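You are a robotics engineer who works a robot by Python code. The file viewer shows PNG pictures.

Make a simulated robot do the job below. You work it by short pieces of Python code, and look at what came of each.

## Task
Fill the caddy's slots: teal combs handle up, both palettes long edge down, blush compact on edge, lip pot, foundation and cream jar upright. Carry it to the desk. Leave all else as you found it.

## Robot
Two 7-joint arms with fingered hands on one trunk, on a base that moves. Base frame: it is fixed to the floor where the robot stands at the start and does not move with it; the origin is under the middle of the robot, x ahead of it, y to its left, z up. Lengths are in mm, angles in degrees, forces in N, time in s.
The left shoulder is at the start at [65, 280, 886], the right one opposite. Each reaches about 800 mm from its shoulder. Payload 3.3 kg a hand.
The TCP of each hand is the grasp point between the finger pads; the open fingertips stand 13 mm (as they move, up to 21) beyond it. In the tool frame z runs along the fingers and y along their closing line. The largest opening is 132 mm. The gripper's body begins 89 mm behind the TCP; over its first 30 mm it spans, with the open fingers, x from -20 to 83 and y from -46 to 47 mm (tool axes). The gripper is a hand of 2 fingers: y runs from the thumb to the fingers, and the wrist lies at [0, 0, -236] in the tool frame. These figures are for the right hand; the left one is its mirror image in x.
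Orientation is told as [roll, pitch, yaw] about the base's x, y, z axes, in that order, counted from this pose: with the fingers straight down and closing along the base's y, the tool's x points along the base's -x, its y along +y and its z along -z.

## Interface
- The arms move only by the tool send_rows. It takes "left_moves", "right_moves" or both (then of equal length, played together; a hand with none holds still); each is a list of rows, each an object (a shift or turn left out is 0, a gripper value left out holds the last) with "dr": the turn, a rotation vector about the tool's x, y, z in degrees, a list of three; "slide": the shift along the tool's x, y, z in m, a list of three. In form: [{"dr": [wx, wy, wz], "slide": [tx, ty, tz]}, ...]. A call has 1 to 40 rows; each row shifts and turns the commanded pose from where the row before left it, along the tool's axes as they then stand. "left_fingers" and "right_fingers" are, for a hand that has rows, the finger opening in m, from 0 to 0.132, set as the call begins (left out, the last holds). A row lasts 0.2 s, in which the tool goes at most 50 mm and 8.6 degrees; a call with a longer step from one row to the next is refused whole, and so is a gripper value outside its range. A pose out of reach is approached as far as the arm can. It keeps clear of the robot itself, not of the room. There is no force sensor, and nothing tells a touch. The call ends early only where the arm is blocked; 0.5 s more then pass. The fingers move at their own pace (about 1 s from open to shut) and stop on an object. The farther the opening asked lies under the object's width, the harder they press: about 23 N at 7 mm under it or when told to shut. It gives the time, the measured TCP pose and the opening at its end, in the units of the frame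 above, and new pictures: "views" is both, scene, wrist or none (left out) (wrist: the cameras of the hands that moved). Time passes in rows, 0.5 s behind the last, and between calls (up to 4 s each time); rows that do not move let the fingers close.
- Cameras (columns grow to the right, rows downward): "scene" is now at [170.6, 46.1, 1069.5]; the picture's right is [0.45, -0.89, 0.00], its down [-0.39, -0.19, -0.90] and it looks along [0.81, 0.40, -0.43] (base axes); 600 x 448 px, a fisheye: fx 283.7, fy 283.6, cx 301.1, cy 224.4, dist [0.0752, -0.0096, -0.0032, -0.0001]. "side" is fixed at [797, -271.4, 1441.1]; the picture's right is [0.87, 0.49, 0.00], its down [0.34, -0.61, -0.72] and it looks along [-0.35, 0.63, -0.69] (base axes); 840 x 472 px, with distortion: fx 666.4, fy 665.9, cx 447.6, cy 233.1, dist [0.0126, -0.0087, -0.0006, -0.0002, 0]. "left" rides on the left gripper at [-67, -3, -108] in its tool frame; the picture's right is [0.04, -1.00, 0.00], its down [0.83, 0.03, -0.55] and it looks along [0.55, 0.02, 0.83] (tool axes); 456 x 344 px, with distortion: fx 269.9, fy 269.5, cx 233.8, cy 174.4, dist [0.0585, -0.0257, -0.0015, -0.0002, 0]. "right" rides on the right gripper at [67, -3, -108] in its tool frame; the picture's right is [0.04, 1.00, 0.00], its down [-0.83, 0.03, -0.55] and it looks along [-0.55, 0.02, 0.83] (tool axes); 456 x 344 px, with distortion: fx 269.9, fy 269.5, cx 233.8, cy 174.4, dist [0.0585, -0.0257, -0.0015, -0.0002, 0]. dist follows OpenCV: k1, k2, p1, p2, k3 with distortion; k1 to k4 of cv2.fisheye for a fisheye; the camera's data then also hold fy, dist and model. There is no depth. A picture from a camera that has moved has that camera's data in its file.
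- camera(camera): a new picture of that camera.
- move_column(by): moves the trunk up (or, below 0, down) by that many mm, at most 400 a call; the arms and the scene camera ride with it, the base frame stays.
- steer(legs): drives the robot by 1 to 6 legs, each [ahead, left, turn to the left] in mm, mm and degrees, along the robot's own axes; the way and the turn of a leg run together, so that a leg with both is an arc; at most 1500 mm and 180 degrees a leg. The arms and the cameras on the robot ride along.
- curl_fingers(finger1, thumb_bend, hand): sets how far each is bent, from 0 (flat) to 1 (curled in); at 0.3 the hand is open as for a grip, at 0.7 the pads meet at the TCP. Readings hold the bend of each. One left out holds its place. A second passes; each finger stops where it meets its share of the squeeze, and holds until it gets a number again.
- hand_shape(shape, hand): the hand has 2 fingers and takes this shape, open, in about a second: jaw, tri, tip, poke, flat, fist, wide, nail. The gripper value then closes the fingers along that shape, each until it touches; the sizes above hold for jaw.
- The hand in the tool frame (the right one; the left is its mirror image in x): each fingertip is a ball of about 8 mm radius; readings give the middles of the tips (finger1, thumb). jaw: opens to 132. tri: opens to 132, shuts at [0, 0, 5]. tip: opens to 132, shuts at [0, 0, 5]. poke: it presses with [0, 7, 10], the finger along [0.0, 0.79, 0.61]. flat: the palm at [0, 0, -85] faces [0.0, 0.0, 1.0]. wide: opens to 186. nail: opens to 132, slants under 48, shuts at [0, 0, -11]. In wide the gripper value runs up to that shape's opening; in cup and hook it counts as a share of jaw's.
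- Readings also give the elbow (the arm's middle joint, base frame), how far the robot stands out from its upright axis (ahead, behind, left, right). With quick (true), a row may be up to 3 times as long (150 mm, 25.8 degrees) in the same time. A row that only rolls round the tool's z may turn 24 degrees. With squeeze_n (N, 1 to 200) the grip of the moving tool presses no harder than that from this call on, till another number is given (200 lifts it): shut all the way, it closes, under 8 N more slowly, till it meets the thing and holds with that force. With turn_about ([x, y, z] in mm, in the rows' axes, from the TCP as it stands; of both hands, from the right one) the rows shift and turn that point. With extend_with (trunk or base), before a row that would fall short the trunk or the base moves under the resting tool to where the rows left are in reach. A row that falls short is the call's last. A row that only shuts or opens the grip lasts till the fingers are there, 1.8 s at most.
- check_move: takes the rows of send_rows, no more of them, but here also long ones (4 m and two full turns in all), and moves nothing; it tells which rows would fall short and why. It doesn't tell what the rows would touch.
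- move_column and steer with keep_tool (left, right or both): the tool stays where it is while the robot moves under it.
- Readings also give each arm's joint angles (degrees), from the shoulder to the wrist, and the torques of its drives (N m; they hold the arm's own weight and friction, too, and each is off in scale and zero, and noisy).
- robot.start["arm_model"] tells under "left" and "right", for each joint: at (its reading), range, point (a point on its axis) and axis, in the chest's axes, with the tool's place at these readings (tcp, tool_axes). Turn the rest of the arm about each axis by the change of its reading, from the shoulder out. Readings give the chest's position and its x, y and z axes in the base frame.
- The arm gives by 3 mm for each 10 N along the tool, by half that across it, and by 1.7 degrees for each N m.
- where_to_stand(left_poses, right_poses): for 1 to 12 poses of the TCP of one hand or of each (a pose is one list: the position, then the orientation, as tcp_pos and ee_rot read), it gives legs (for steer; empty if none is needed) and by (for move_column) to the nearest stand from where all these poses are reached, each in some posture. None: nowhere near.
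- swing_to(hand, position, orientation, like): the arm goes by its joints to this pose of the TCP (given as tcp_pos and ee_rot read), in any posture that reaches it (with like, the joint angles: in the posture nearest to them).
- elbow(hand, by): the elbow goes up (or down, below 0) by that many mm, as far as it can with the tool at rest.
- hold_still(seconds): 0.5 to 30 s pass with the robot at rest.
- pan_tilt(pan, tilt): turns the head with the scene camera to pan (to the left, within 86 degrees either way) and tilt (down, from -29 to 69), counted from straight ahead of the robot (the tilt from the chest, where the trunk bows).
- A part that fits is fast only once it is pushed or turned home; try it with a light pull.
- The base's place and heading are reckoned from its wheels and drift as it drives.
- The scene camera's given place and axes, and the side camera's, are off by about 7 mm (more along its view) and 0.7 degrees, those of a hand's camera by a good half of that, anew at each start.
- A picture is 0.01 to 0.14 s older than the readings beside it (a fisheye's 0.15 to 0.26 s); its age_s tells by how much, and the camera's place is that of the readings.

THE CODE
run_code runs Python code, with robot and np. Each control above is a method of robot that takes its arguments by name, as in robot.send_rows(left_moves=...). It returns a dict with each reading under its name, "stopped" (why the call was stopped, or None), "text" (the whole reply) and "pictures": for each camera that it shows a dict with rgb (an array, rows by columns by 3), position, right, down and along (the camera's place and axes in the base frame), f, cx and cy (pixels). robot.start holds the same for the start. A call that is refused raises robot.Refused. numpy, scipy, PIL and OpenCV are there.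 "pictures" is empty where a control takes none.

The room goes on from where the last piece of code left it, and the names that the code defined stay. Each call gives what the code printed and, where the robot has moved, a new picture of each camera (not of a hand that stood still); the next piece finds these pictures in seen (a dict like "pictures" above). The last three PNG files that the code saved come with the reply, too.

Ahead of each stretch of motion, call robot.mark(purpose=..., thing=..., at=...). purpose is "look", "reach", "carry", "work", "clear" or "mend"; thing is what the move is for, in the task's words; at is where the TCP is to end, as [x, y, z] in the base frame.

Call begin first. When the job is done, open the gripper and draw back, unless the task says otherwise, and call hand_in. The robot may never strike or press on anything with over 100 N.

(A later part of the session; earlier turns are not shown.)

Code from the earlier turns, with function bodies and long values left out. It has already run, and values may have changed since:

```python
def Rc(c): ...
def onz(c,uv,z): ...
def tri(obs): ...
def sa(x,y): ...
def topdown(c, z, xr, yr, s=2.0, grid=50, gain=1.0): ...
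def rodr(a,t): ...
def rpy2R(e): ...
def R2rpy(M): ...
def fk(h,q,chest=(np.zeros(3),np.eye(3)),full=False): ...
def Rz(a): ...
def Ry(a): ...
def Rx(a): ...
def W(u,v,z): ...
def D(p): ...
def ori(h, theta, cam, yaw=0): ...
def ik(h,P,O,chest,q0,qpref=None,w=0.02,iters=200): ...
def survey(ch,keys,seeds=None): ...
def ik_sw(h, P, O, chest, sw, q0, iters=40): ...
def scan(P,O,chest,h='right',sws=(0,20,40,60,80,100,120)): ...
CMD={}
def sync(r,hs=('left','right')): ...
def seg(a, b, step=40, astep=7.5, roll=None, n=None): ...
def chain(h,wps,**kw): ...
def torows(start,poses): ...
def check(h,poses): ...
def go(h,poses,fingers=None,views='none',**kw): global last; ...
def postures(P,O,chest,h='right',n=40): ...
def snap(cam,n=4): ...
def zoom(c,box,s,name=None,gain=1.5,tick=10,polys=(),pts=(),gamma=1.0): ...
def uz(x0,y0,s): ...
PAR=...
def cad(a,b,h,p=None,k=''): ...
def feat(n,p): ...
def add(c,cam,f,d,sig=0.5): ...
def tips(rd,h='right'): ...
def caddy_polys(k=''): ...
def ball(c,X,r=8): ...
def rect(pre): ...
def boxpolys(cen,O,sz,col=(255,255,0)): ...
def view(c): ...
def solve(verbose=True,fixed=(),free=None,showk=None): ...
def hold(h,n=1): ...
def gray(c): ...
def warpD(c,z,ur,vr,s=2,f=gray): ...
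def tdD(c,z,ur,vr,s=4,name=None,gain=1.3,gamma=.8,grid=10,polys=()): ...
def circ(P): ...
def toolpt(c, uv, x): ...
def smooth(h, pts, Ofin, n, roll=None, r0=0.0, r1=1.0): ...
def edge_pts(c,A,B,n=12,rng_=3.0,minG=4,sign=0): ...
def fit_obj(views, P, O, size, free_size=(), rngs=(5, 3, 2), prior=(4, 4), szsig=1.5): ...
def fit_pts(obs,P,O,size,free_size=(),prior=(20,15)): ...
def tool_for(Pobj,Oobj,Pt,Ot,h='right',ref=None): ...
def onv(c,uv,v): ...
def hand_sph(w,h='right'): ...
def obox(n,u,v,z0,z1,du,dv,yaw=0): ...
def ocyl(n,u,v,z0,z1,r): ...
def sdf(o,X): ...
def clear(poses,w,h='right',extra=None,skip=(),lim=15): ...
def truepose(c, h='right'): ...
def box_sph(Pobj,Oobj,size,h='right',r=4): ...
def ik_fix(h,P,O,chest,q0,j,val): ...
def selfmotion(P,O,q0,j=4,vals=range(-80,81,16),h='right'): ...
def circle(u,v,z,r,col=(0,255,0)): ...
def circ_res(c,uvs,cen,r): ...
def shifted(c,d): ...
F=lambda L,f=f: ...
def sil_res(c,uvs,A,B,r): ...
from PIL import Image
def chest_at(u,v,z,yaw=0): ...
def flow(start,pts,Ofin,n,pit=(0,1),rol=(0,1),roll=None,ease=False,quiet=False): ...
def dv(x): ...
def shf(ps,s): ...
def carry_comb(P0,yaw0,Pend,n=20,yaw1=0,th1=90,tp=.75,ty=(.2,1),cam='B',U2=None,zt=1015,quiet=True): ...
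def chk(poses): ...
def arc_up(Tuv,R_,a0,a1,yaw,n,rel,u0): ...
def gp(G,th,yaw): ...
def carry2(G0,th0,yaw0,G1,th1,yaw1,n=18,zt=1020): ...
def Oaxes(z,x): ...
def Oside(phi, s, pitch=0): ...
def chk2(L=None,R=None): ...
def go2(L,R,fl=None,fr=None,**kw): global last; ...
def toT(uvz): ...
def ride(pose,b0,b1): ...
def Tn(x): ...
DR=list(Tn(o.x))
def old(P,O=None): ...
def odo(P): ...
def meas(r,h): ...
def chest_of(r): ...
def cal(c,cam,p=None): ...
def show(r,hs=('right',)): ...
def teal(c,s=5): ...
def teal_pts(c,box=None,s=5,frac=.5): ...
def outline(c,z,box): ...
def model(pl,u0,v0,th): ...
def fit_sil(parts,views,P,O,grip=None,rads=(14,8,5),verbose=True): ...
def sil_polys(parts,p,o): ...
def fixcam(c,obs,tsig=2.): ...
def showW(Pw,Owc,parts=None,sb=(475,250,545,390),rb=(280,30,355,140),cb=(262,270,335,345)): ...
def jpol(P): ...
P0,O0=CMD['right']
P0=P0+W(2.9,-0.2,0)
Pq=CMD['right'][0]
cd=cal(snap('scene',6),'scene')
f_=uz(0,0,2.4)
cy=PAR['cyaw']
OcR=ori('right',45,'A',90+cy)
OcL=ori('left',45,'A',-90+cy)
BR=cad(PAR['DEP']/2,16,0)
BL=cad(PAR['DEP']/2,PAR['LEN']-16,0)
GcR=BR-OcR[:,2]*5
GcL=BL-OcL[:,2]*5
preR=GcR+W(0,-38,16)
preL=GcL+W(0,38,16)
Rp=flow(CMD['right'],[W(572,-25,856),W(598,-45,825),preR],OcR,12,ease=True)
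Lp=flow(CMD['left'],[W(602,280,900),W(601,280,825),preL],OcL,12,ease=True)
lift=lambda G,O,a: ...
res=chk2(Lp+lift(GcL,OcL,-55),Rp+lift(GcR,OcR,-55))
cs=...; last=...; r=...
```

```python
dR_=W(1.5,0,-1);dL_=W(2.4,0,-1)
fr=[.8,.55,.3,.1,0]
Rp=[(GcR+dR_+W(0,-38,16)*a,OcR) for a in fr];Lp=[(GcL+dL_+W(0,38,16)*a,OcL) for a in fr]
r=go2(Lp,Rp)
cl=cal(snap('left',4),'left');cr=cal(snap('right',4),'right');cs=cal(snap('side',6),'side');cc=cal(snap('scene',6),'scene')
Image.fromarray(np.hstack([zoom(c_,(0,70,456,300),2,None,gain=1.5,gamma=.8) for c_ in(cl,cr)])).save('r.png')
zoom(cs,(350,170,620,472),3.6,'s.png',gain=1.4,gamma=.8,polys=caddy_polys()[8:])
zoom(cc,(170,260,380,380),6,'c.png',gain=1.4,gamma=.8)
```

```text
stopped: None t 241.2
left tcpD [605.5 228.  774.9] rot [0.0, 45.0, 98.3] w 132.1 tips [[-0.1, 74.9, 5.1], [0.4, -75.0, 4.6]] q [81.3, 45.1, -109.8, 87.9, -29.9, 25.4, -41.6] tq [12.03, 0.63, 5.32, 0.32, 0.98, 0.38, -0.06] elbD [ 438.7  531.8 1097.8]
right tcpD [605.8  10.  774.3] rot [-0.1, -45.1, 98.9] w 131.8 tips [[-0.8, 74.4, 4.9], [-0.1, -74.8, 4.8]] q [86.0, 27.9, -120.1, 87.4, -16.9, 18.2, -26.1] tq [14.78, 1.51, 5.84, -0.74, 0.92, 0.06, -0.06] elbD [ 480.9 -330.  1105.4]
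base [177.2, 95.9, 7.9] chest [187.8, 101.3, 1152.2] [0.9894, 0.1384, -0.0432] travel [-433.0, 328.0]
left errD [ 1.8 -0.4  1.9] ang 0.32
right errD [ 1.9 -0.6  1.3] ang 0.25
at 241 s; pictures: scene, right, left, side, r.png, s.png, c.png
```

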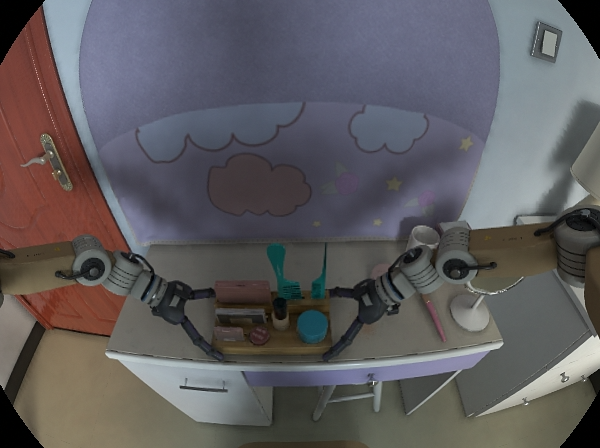

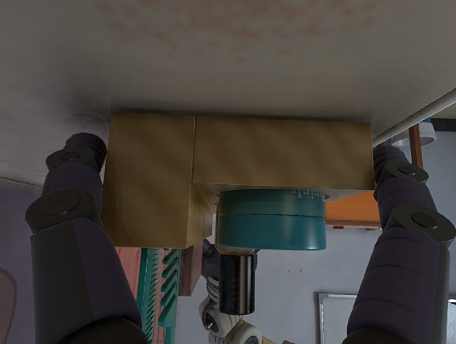

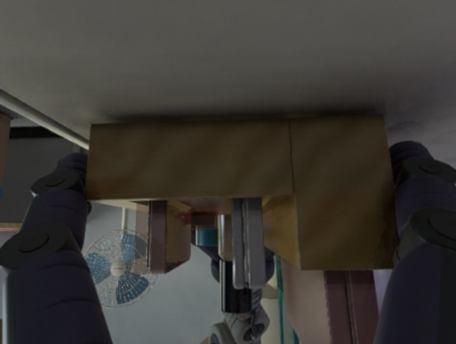

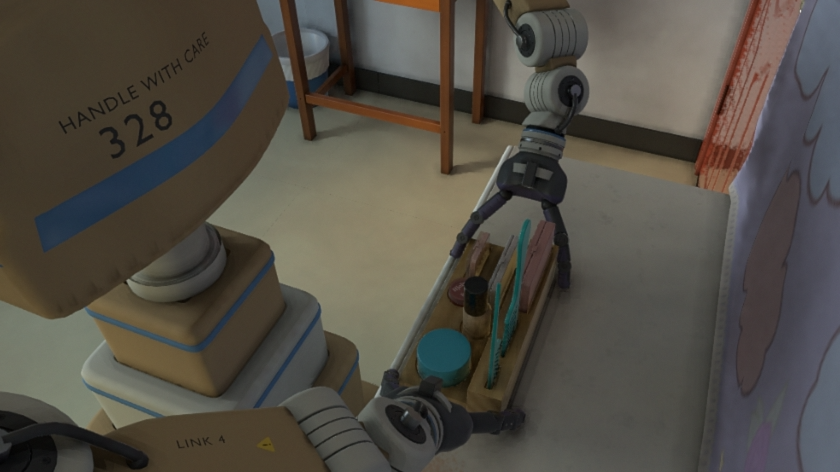

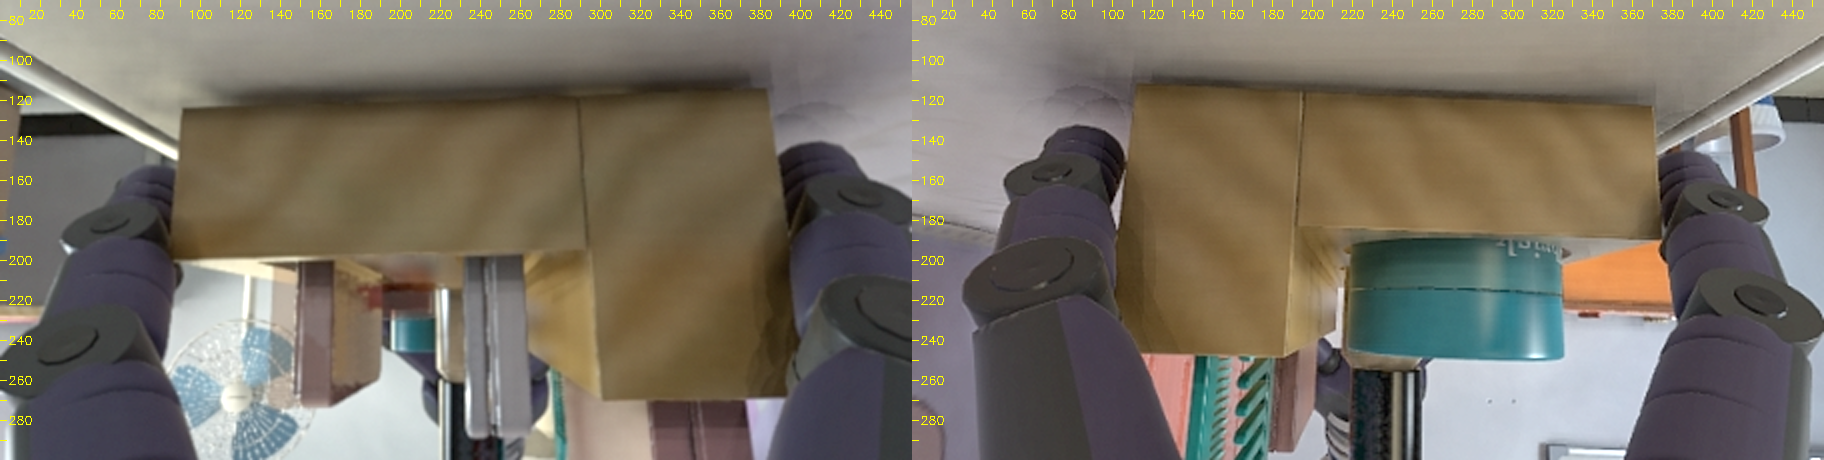

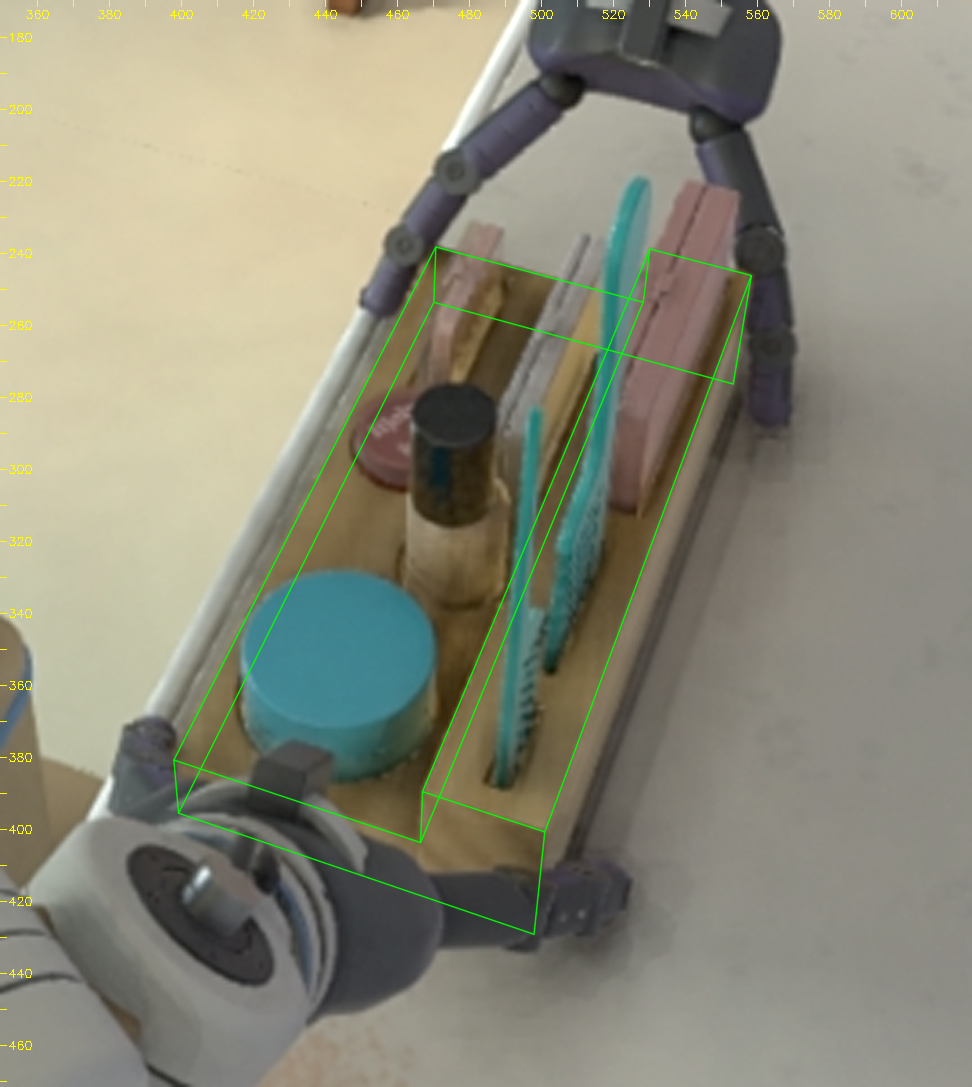

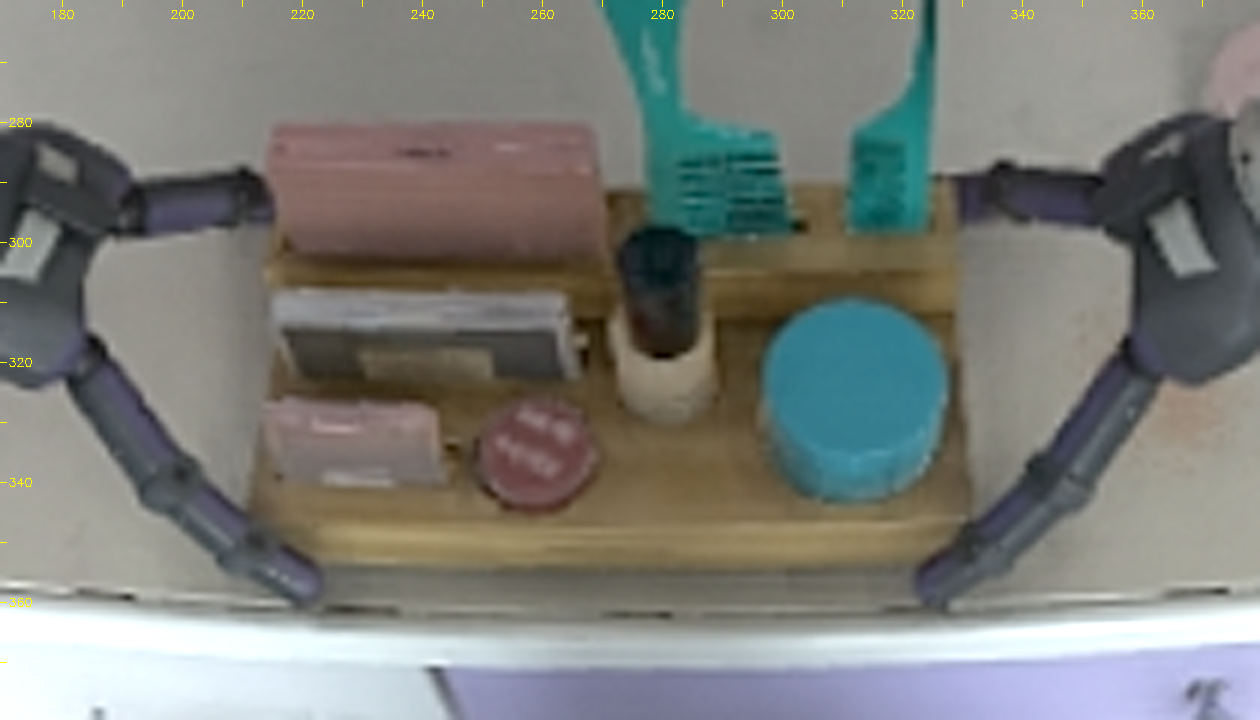

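```python
GR_=CMD['right'][0]+W(-1.2,0,0);GL_=CMD['left'][0]
r=go2([(GL_,OcL)]*3,[(GR_,OcR)]*3,fl=0,fr=0,squeeze_n=200)
cl0=snap('left',3);cr0=snap('right',3);rd_c0=last
print(last['left_bend'],last['right_bend'])
robot.mark(purpose='carry',thing='caddy',at=odo(W(-255,1450,775)))
r=go2([(GL_+[0,0,d],OcL) for d in (3,8,13,17)],[(GR_+[0,0,d],OcR) for d in (3,8,13,17)])
cl=cal(snap('left',3),'left');cr=cal(snap('right',3),'right');cs=cal(snap('side',6),'side');cc=cal(snap('scene',6),'scene')
Image.fromarray(np.vstack([np.hstack([zoom(c_,(0,70,456,300),2,None,gain=1.5,gamma=.8) for c_ in p]) for p in((cl0,cr0),(cl,cr))])).save('r.png')
zoom(cc,(170,250,380,380),6,'c.png',gain=1.4,gamma=.8)
zoom(cs,(350,170,620,472),3.6,'s.png',gain=1.4,gamma=.8)
```

```text
stopped: None t 242.3
left tcpD [605.6 229.7 775.4] rot [0.9, 44.9, 99.2] w 123.2 tips [[-0.4, 67.2, 6.0], [-0.1, -65.9, 5.8]] q [81.3, 45.0, -109.8, 87.6, -30.2, 25.9, -41.2] tq [11.84, -0.26, 4.52, 1.26, 0.67, 0.41, -0.33] elbD [ 441.   532.8 1101.9]
right tcpD [604.1  11.3 774.9] rot [0.1, -45.1, 98.8] w 118.1 tips [[-0.7, 65.2, 5.4], [-0.1, -65.9, 6.2]] q [86.1, 28.0, -120.1, 87.6, -17.0, 18.1, -25.9] tq [15.08, 0.13, 6.04, -0.86, 0.9, 0.34, -0.11] elbD [ 480.2 -332.  1107.4]
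base [177.2, 95.9, 7.9] chest [188.1, 101.3, 1152.2] [0.9894, 0.1383, -0.0434] travel [-433.0, 328.0]
left errD [1.8 1.3 2.4] ang 0.65
right errD [1.5 0.7 1.9] ang 0.28
[0.34, 0.33] [0.35, 0.34]
stopped: None t 243.7
left tcpD [605.9 228.5 791. ] rot [0.7, 45.0, 98.7] w 123.1 tips [[-0.4, 67.2, 6.0], [-0.1, -65.9, 5.8]] q [83.2, 46.1, -109.0, 89.9, -31.7, 25.7, -40.2] tq [14.01, 0.22, 7.27, 0.33, 1.67, 0.87, -0.18] elbD [ 436.5  533.3 1109.5]
right tcpD [602.6   8.8 792.3] rot [-0.4, -45.1, 99.1] w 115.7 tips [[0.3, 64.7, 4.5], [-0.2, -64.4, 5.4]] q [88.3, 29.4, -119.3, 90.7, -18.4, 17.3, -24.9] tq [16.48, 1.23, 8.05, -0.95, 1.95, 0.56, -0.02] elbD [ 478.3 -339.1 1120.4]
base [177.2, 95.9, 7.9] chest [188.6, 100.8, 1151.1] [0.9894, 0.1383, -0.044] travel [-433.0, 328.0]
left errD [2.2 0.2 1. ] ang 0.64
right errD [ 0.  -1.8  2.3] ang 0.36
at 244 s; pictures: scene, right, left, side, r.png, c.png, s.png
```

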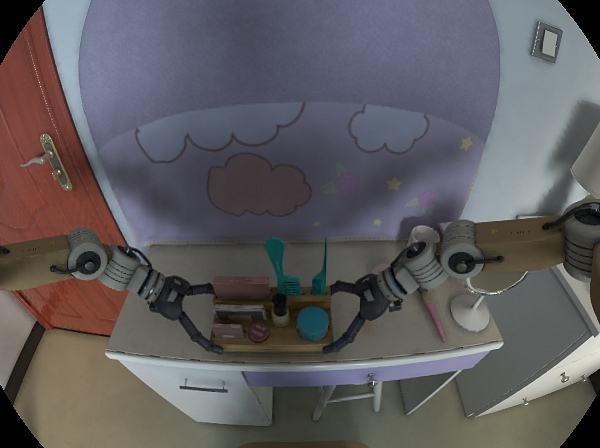

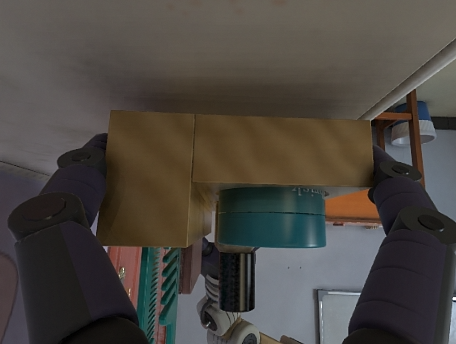

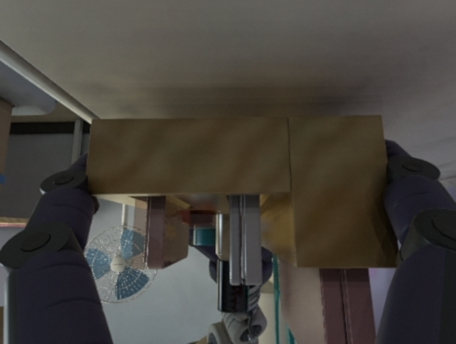

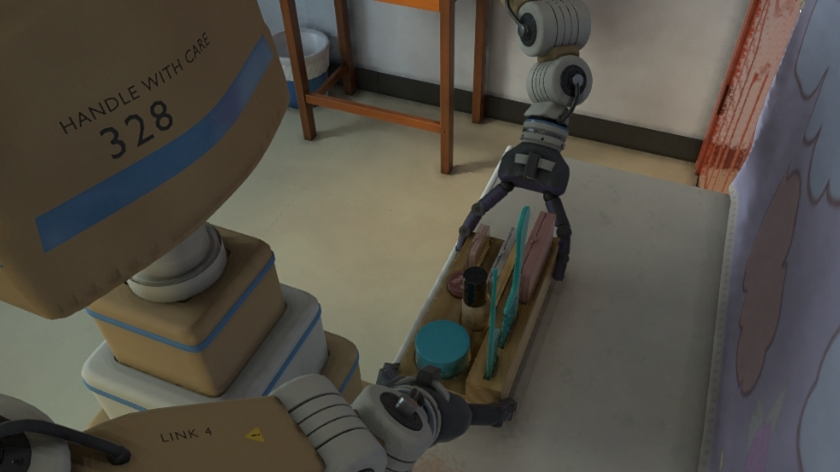

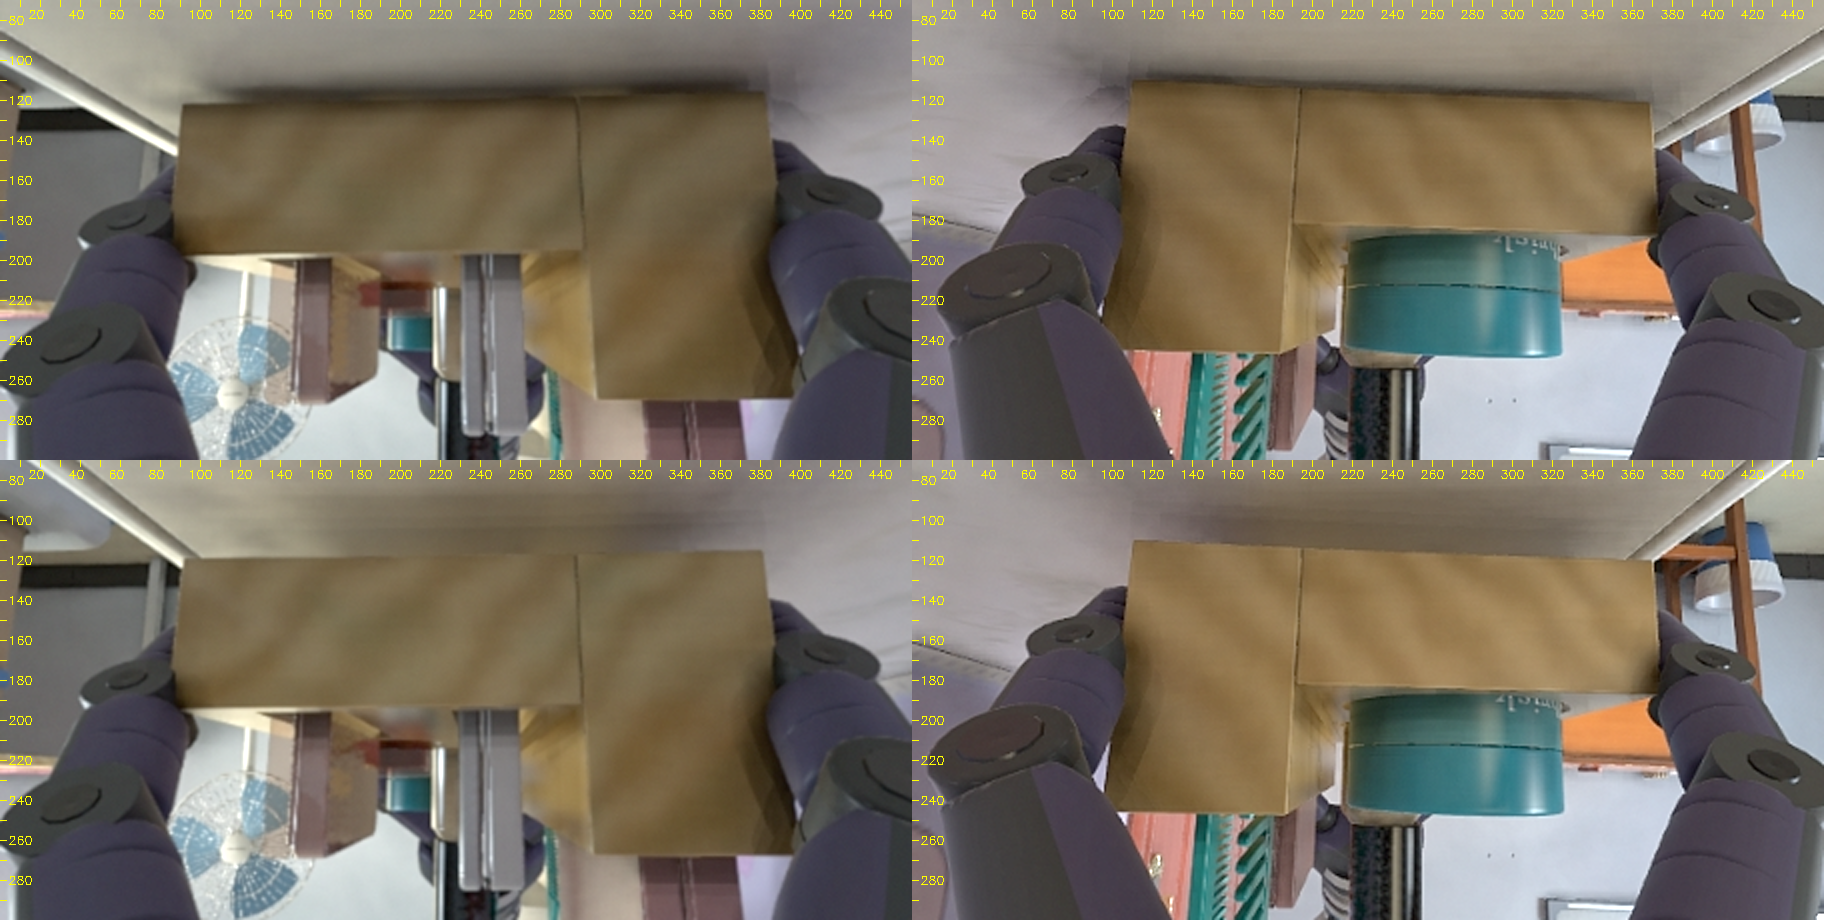

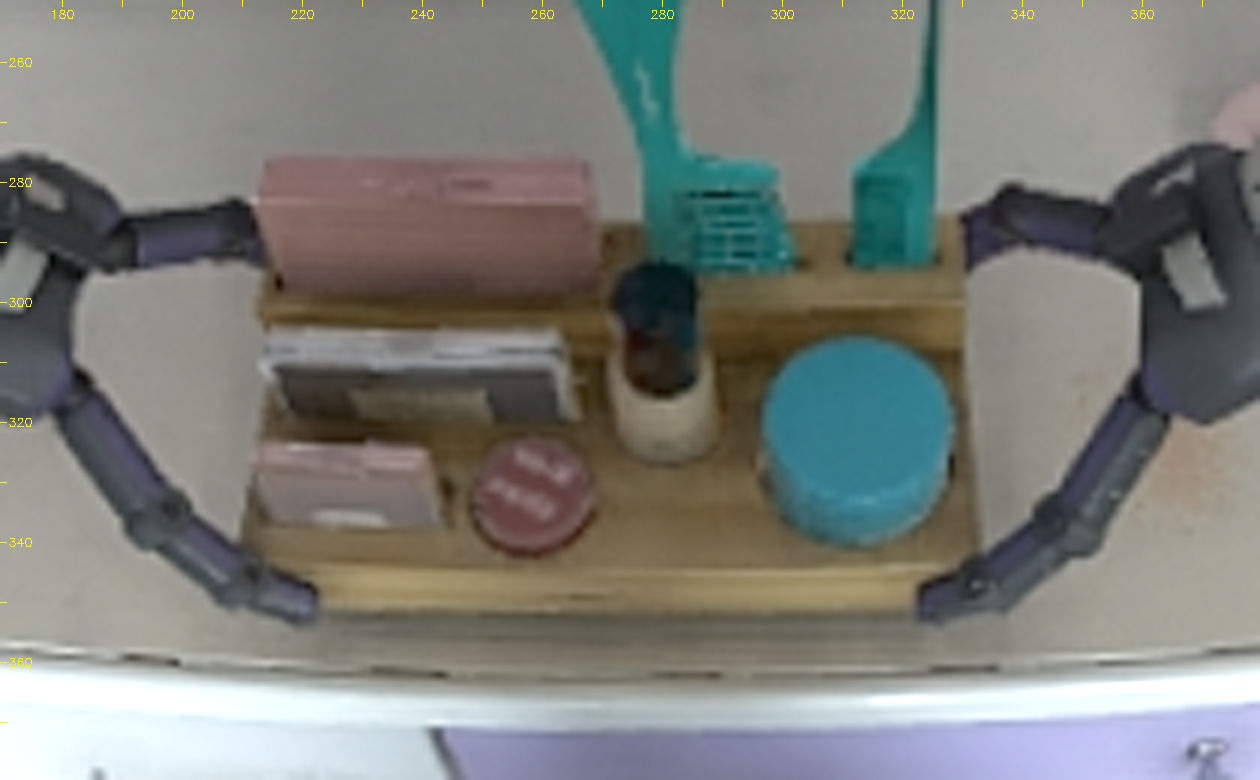

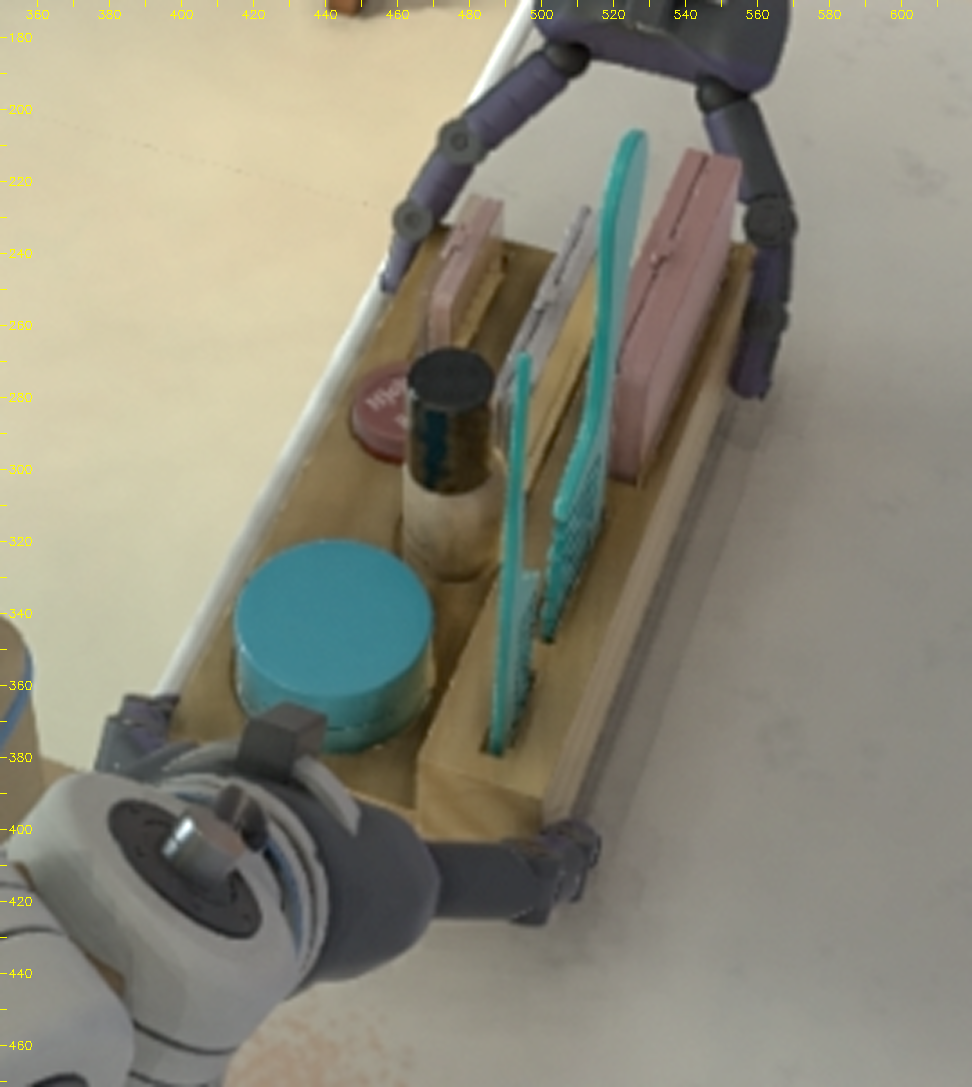

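```python
r=go2([(GL_+[0,0,d],OcL) for d in (24,36,50,62,70)],[(GR_+[0,0,d],OcR) for d in (24,36,50,62,70)])
cl1=snap('left',3);cr1=snap('right',3);cs_left=snap('side',4)
b0=np.array(last['robot x, y, heading']);C0=dict(CMD)
r=robot.steer(legs=[[-385,0,0],[0,0,90.3],[560,0,0]]);last=r;show(r,('left','right'))
b1=np.array(r['robot x, y, heading']);print(b1,D(old(np.r_[b1[:2],0])))
cl=cal(snap('left',3),'left');cr=cal(snap('right',3),'right');cc=cal(snap('scene',6),'scene')
Image.fromarray(np.vstack([np.hstack([zoom(c_,(0,70,456,300),2,None,gain=1.5,gamma=.8) for c_ in p]) for p in((cl1,cr1),(cl,cr))])).save('r.png')
zoom(cc,(100,30,500,380),3.2,'c.png',gain=1.3,gamma=.8,tick=20)
```

```text
stopped: None t 245.0
left tcpD [605.7 227.3 844.1] rot [0.7, 45.0, 98.8] w 123.0 tips [[-0.4, 67.2, 6.0], [-0.1, -65.9, 5.8]] q [89.8, 49.2, -106.1, 96.2, -37.4, 26.2, -35.7] tq [14.52, -0.45, 7.88, -0.05, 1.92, 0.85, -0.19] elbD [ 431.2  548.  1137.5]
right tcpD [603.7   8.4 846.1] rot [-0.3, -45.2, 98.9] w 115.7 tips [[0.3, 64.7, 4.5], [-0.2, -64.4, 5.4]] q [95.0, 32.3, -116.4, 97.0, -23.2, 17.7, -20.4] tq [16.63, 0.88, 8.77, -1.18, 2.05, 0.58, 0.0] elbD [ 475.7 -347.2 1152.2]
base [177.2, 95.9, 7.9] chest [188.5, 100.8, 1151.2] [0.9894, 0.1383, -0.0439] travel [-433.0, 328.0]
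left errD [ 2.  -1.   1.1] ang 0.58
right errD [ 1.1 -2.2  3.1] ang 0.3
stopped: None t 255.6
left tcpD [-367.2 1020.9  845.9] rot [0.7, 45.4, -170.3] w 122.1 tips [[-0.4, 67.2, 6.0], [0.2, -65.0, 5.7]] q [89.6, 49.5, -106.0, 96.1, -37.1, 26.5, -35.9] tq [14.13, -0.32, 8.02, -0.17, 2.12, 0.69, -0.2] elbD [-685.9  838.1 1135.2]
right tcpD [-148.3 1021.7  845.4] rot [-0.2, -45.1, -170.2] w 116.0 tips [[0.2, 65.4, 6.0], [-0.2, -64.4, 5.4]] q [95.0, 32.2, -116.3, 97.1, -23.2, 17.8, -20.2] tq [15.77, 0.14, 8.63, -0.95, 2.02, 0.69, 0.01] elbD [ 214.6  900.9 1152.3]
base [-286.2, 580.0, 99.1] chest [-288.6, 591.5, 1150.6] [-0.1569, 0.9867, -0.0435] travel [-433.0, 328.0]
[-286.2  580.    99.1] [-197.3  609.7    0. ]
at 256 s; pictures: scene, right, left, side, r.png, c.png
```

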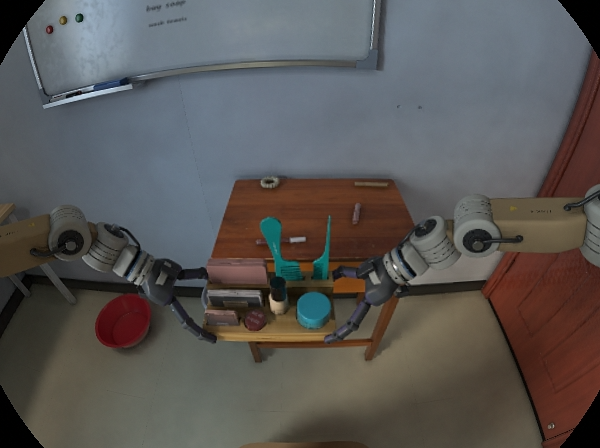

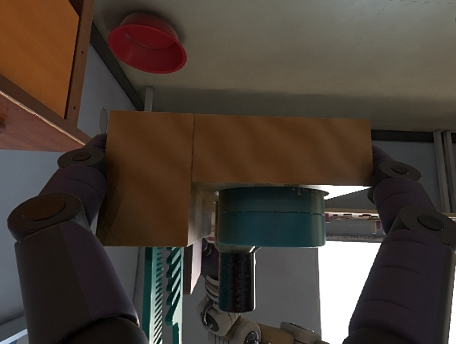

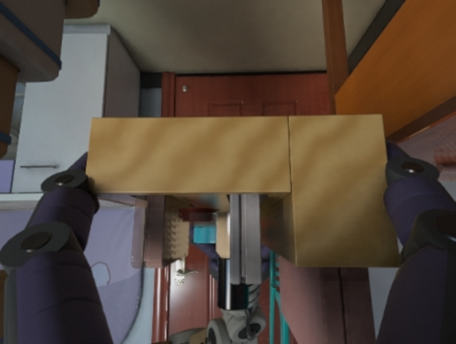

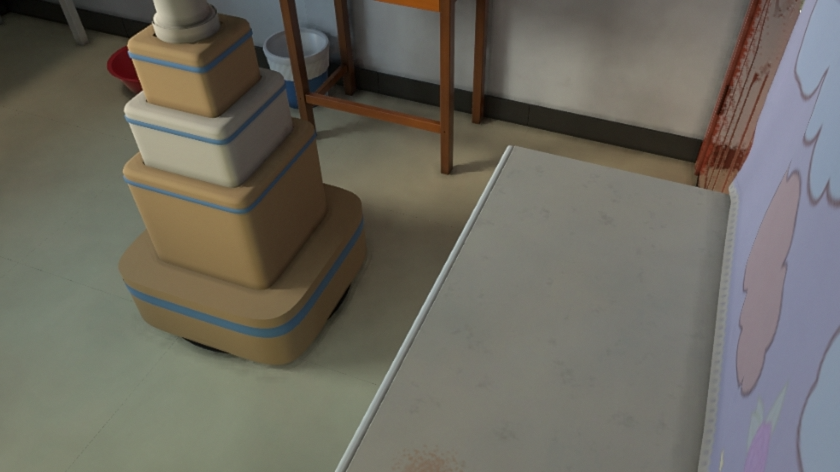

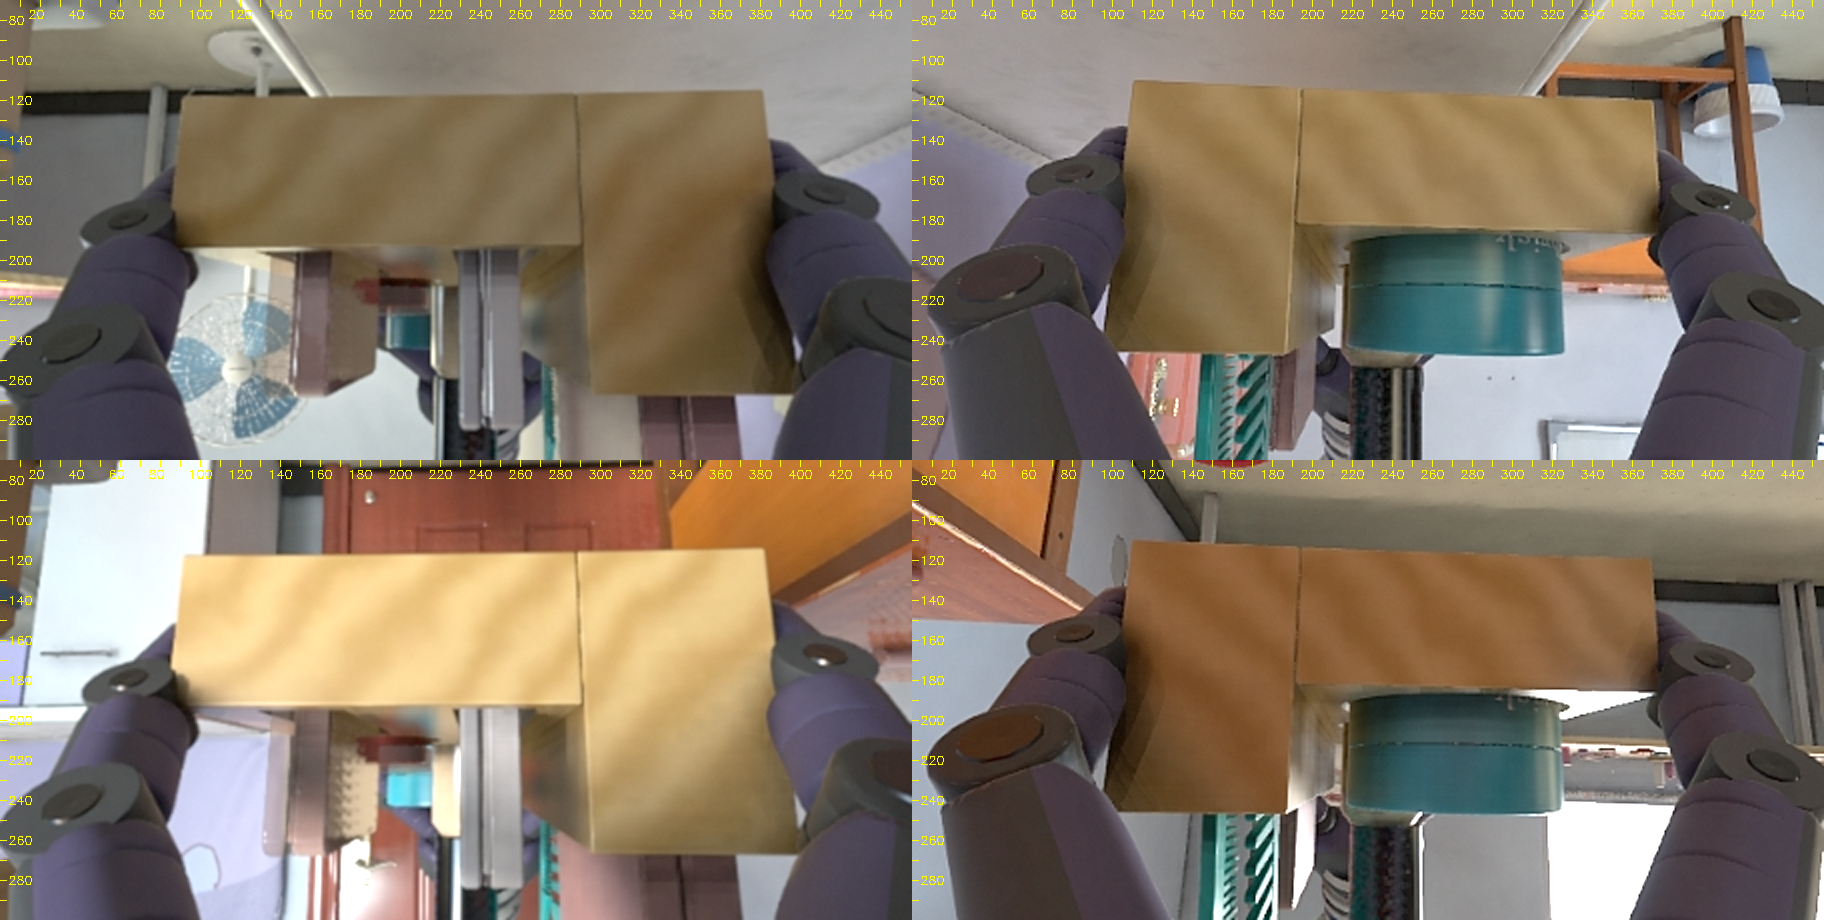

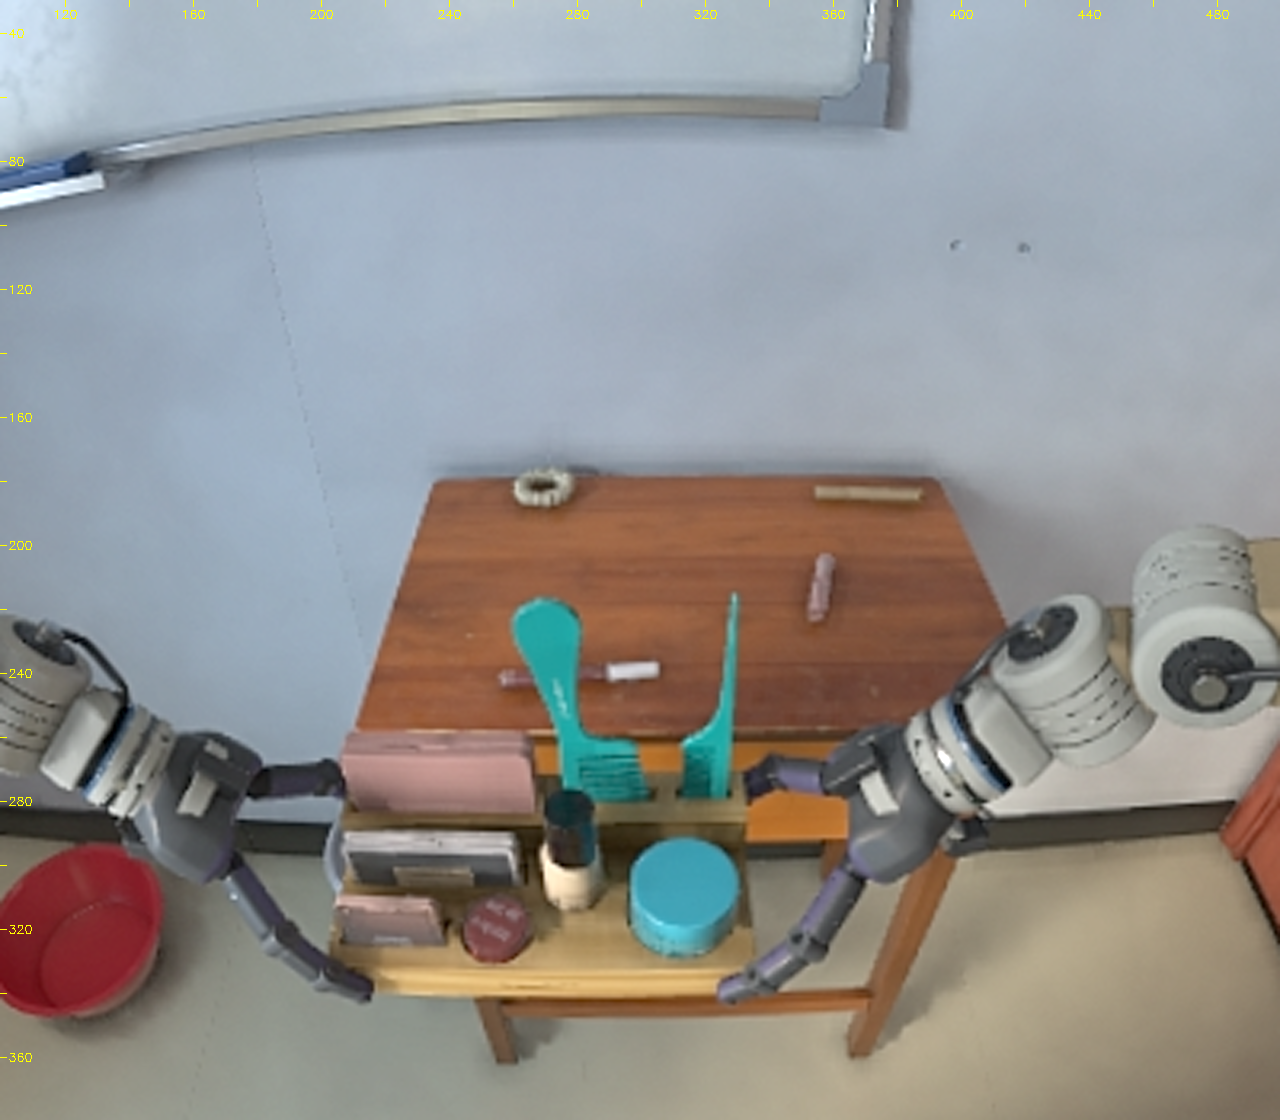

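```python
cc_desk=cc
for h in('left','right'):
    Po,Oo=DR[0]@C0[h][0]+DR[1],DR[0]@C0[h][1];CMD[h]=old(*ride((Po,Oo),b0,b1));print(h,D(CMD[h][0]),D(meas(last,h)[0]))
robot.mark(purpose='look',thing='desk',at=odo(CMD['right'][0]))
r=robot.pan_tilt(pan=86,tilt=15);last=r
cw=cal(snap('scene',6),'scene')
zoom(cw,(0,0,600,448),2.6,'w.png',gain=1.3,gamma=.8,tick=20)
```

```text
left [-370.9 1019.1  843. ] [-367.2 1020.9  845.9]
right [-153.2 1022.5  843. ] [-148.3 1021.7  845.4]
at 258 s; pictures: scene, side, w.png
```

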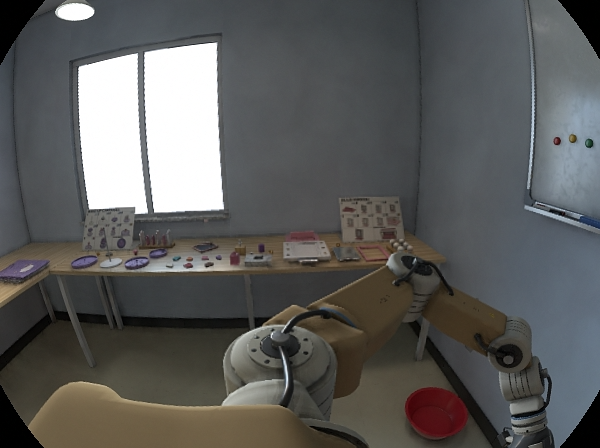

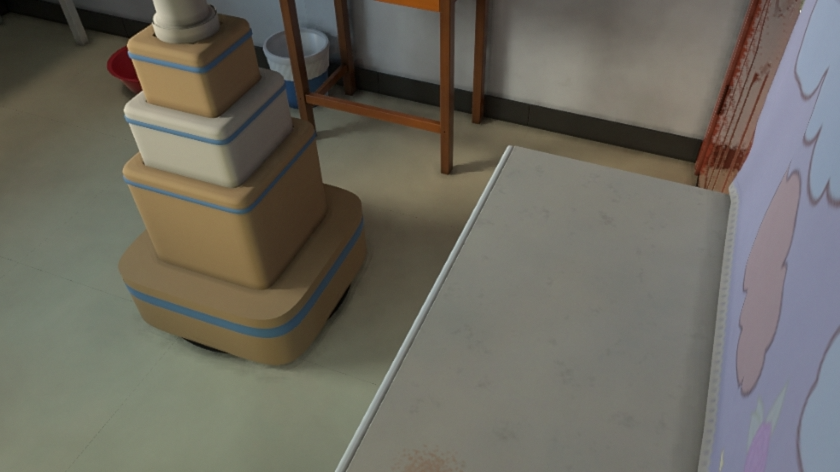

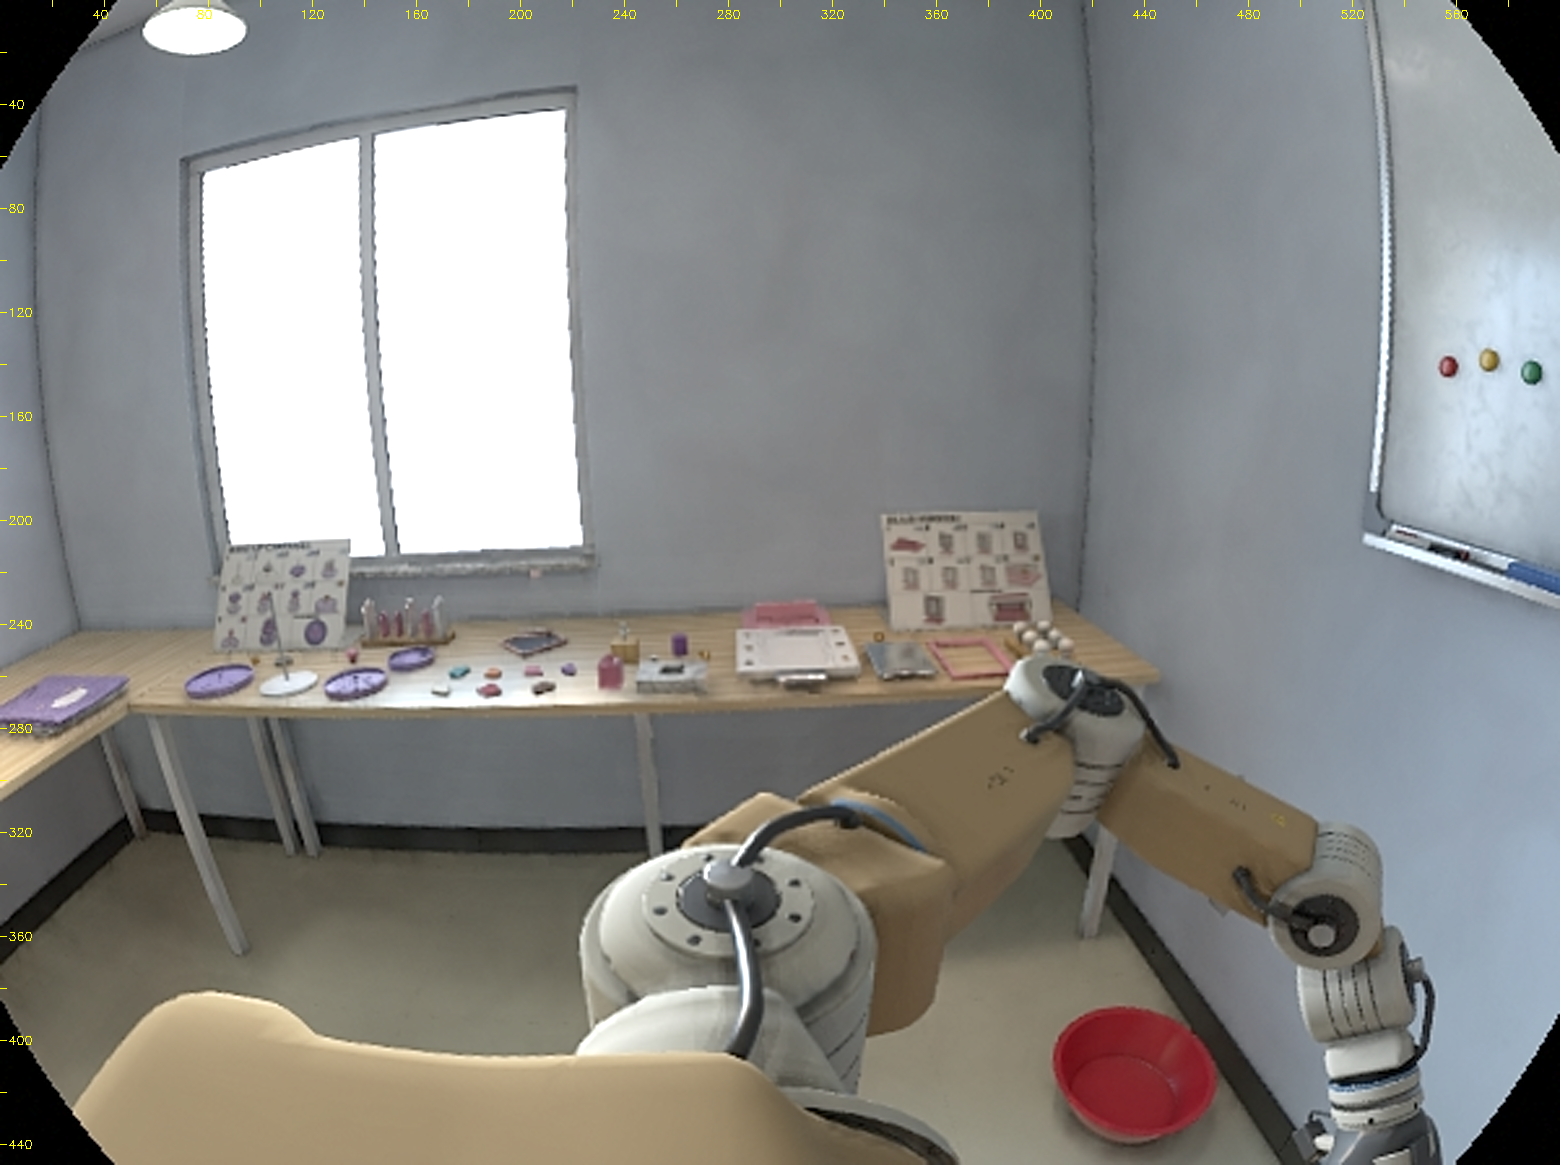

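```python
r=robot.pan_tilt(pan=0,tilt=36);last=r
cc=cal(snap('scene',8),'scene');cr=cal(snap('right',4),'right');cl=cal(snap('left',4),'left')
zoom(cc,(195,175,435,385),6,'c.png',gain=1.3,gamma=.8)
Image.fromarray(np.hstack([zoom(cr,(0,0,150,200),5,None,gain=1.5,gamma=.8),zoom(cl,(306,0,456,200),5,None,gain=1.5,gamma=.8)])).save('r.png')
print(D(cc['position']),D(cr['position']),D(cl['position']))
```

```text
[-199.2  725.2 1321.7] [ -20.3 1030.3  878.1] [-490.9 1020.9  873.2]
at 260 s; pictures: scene, side, c.png, r.png
```

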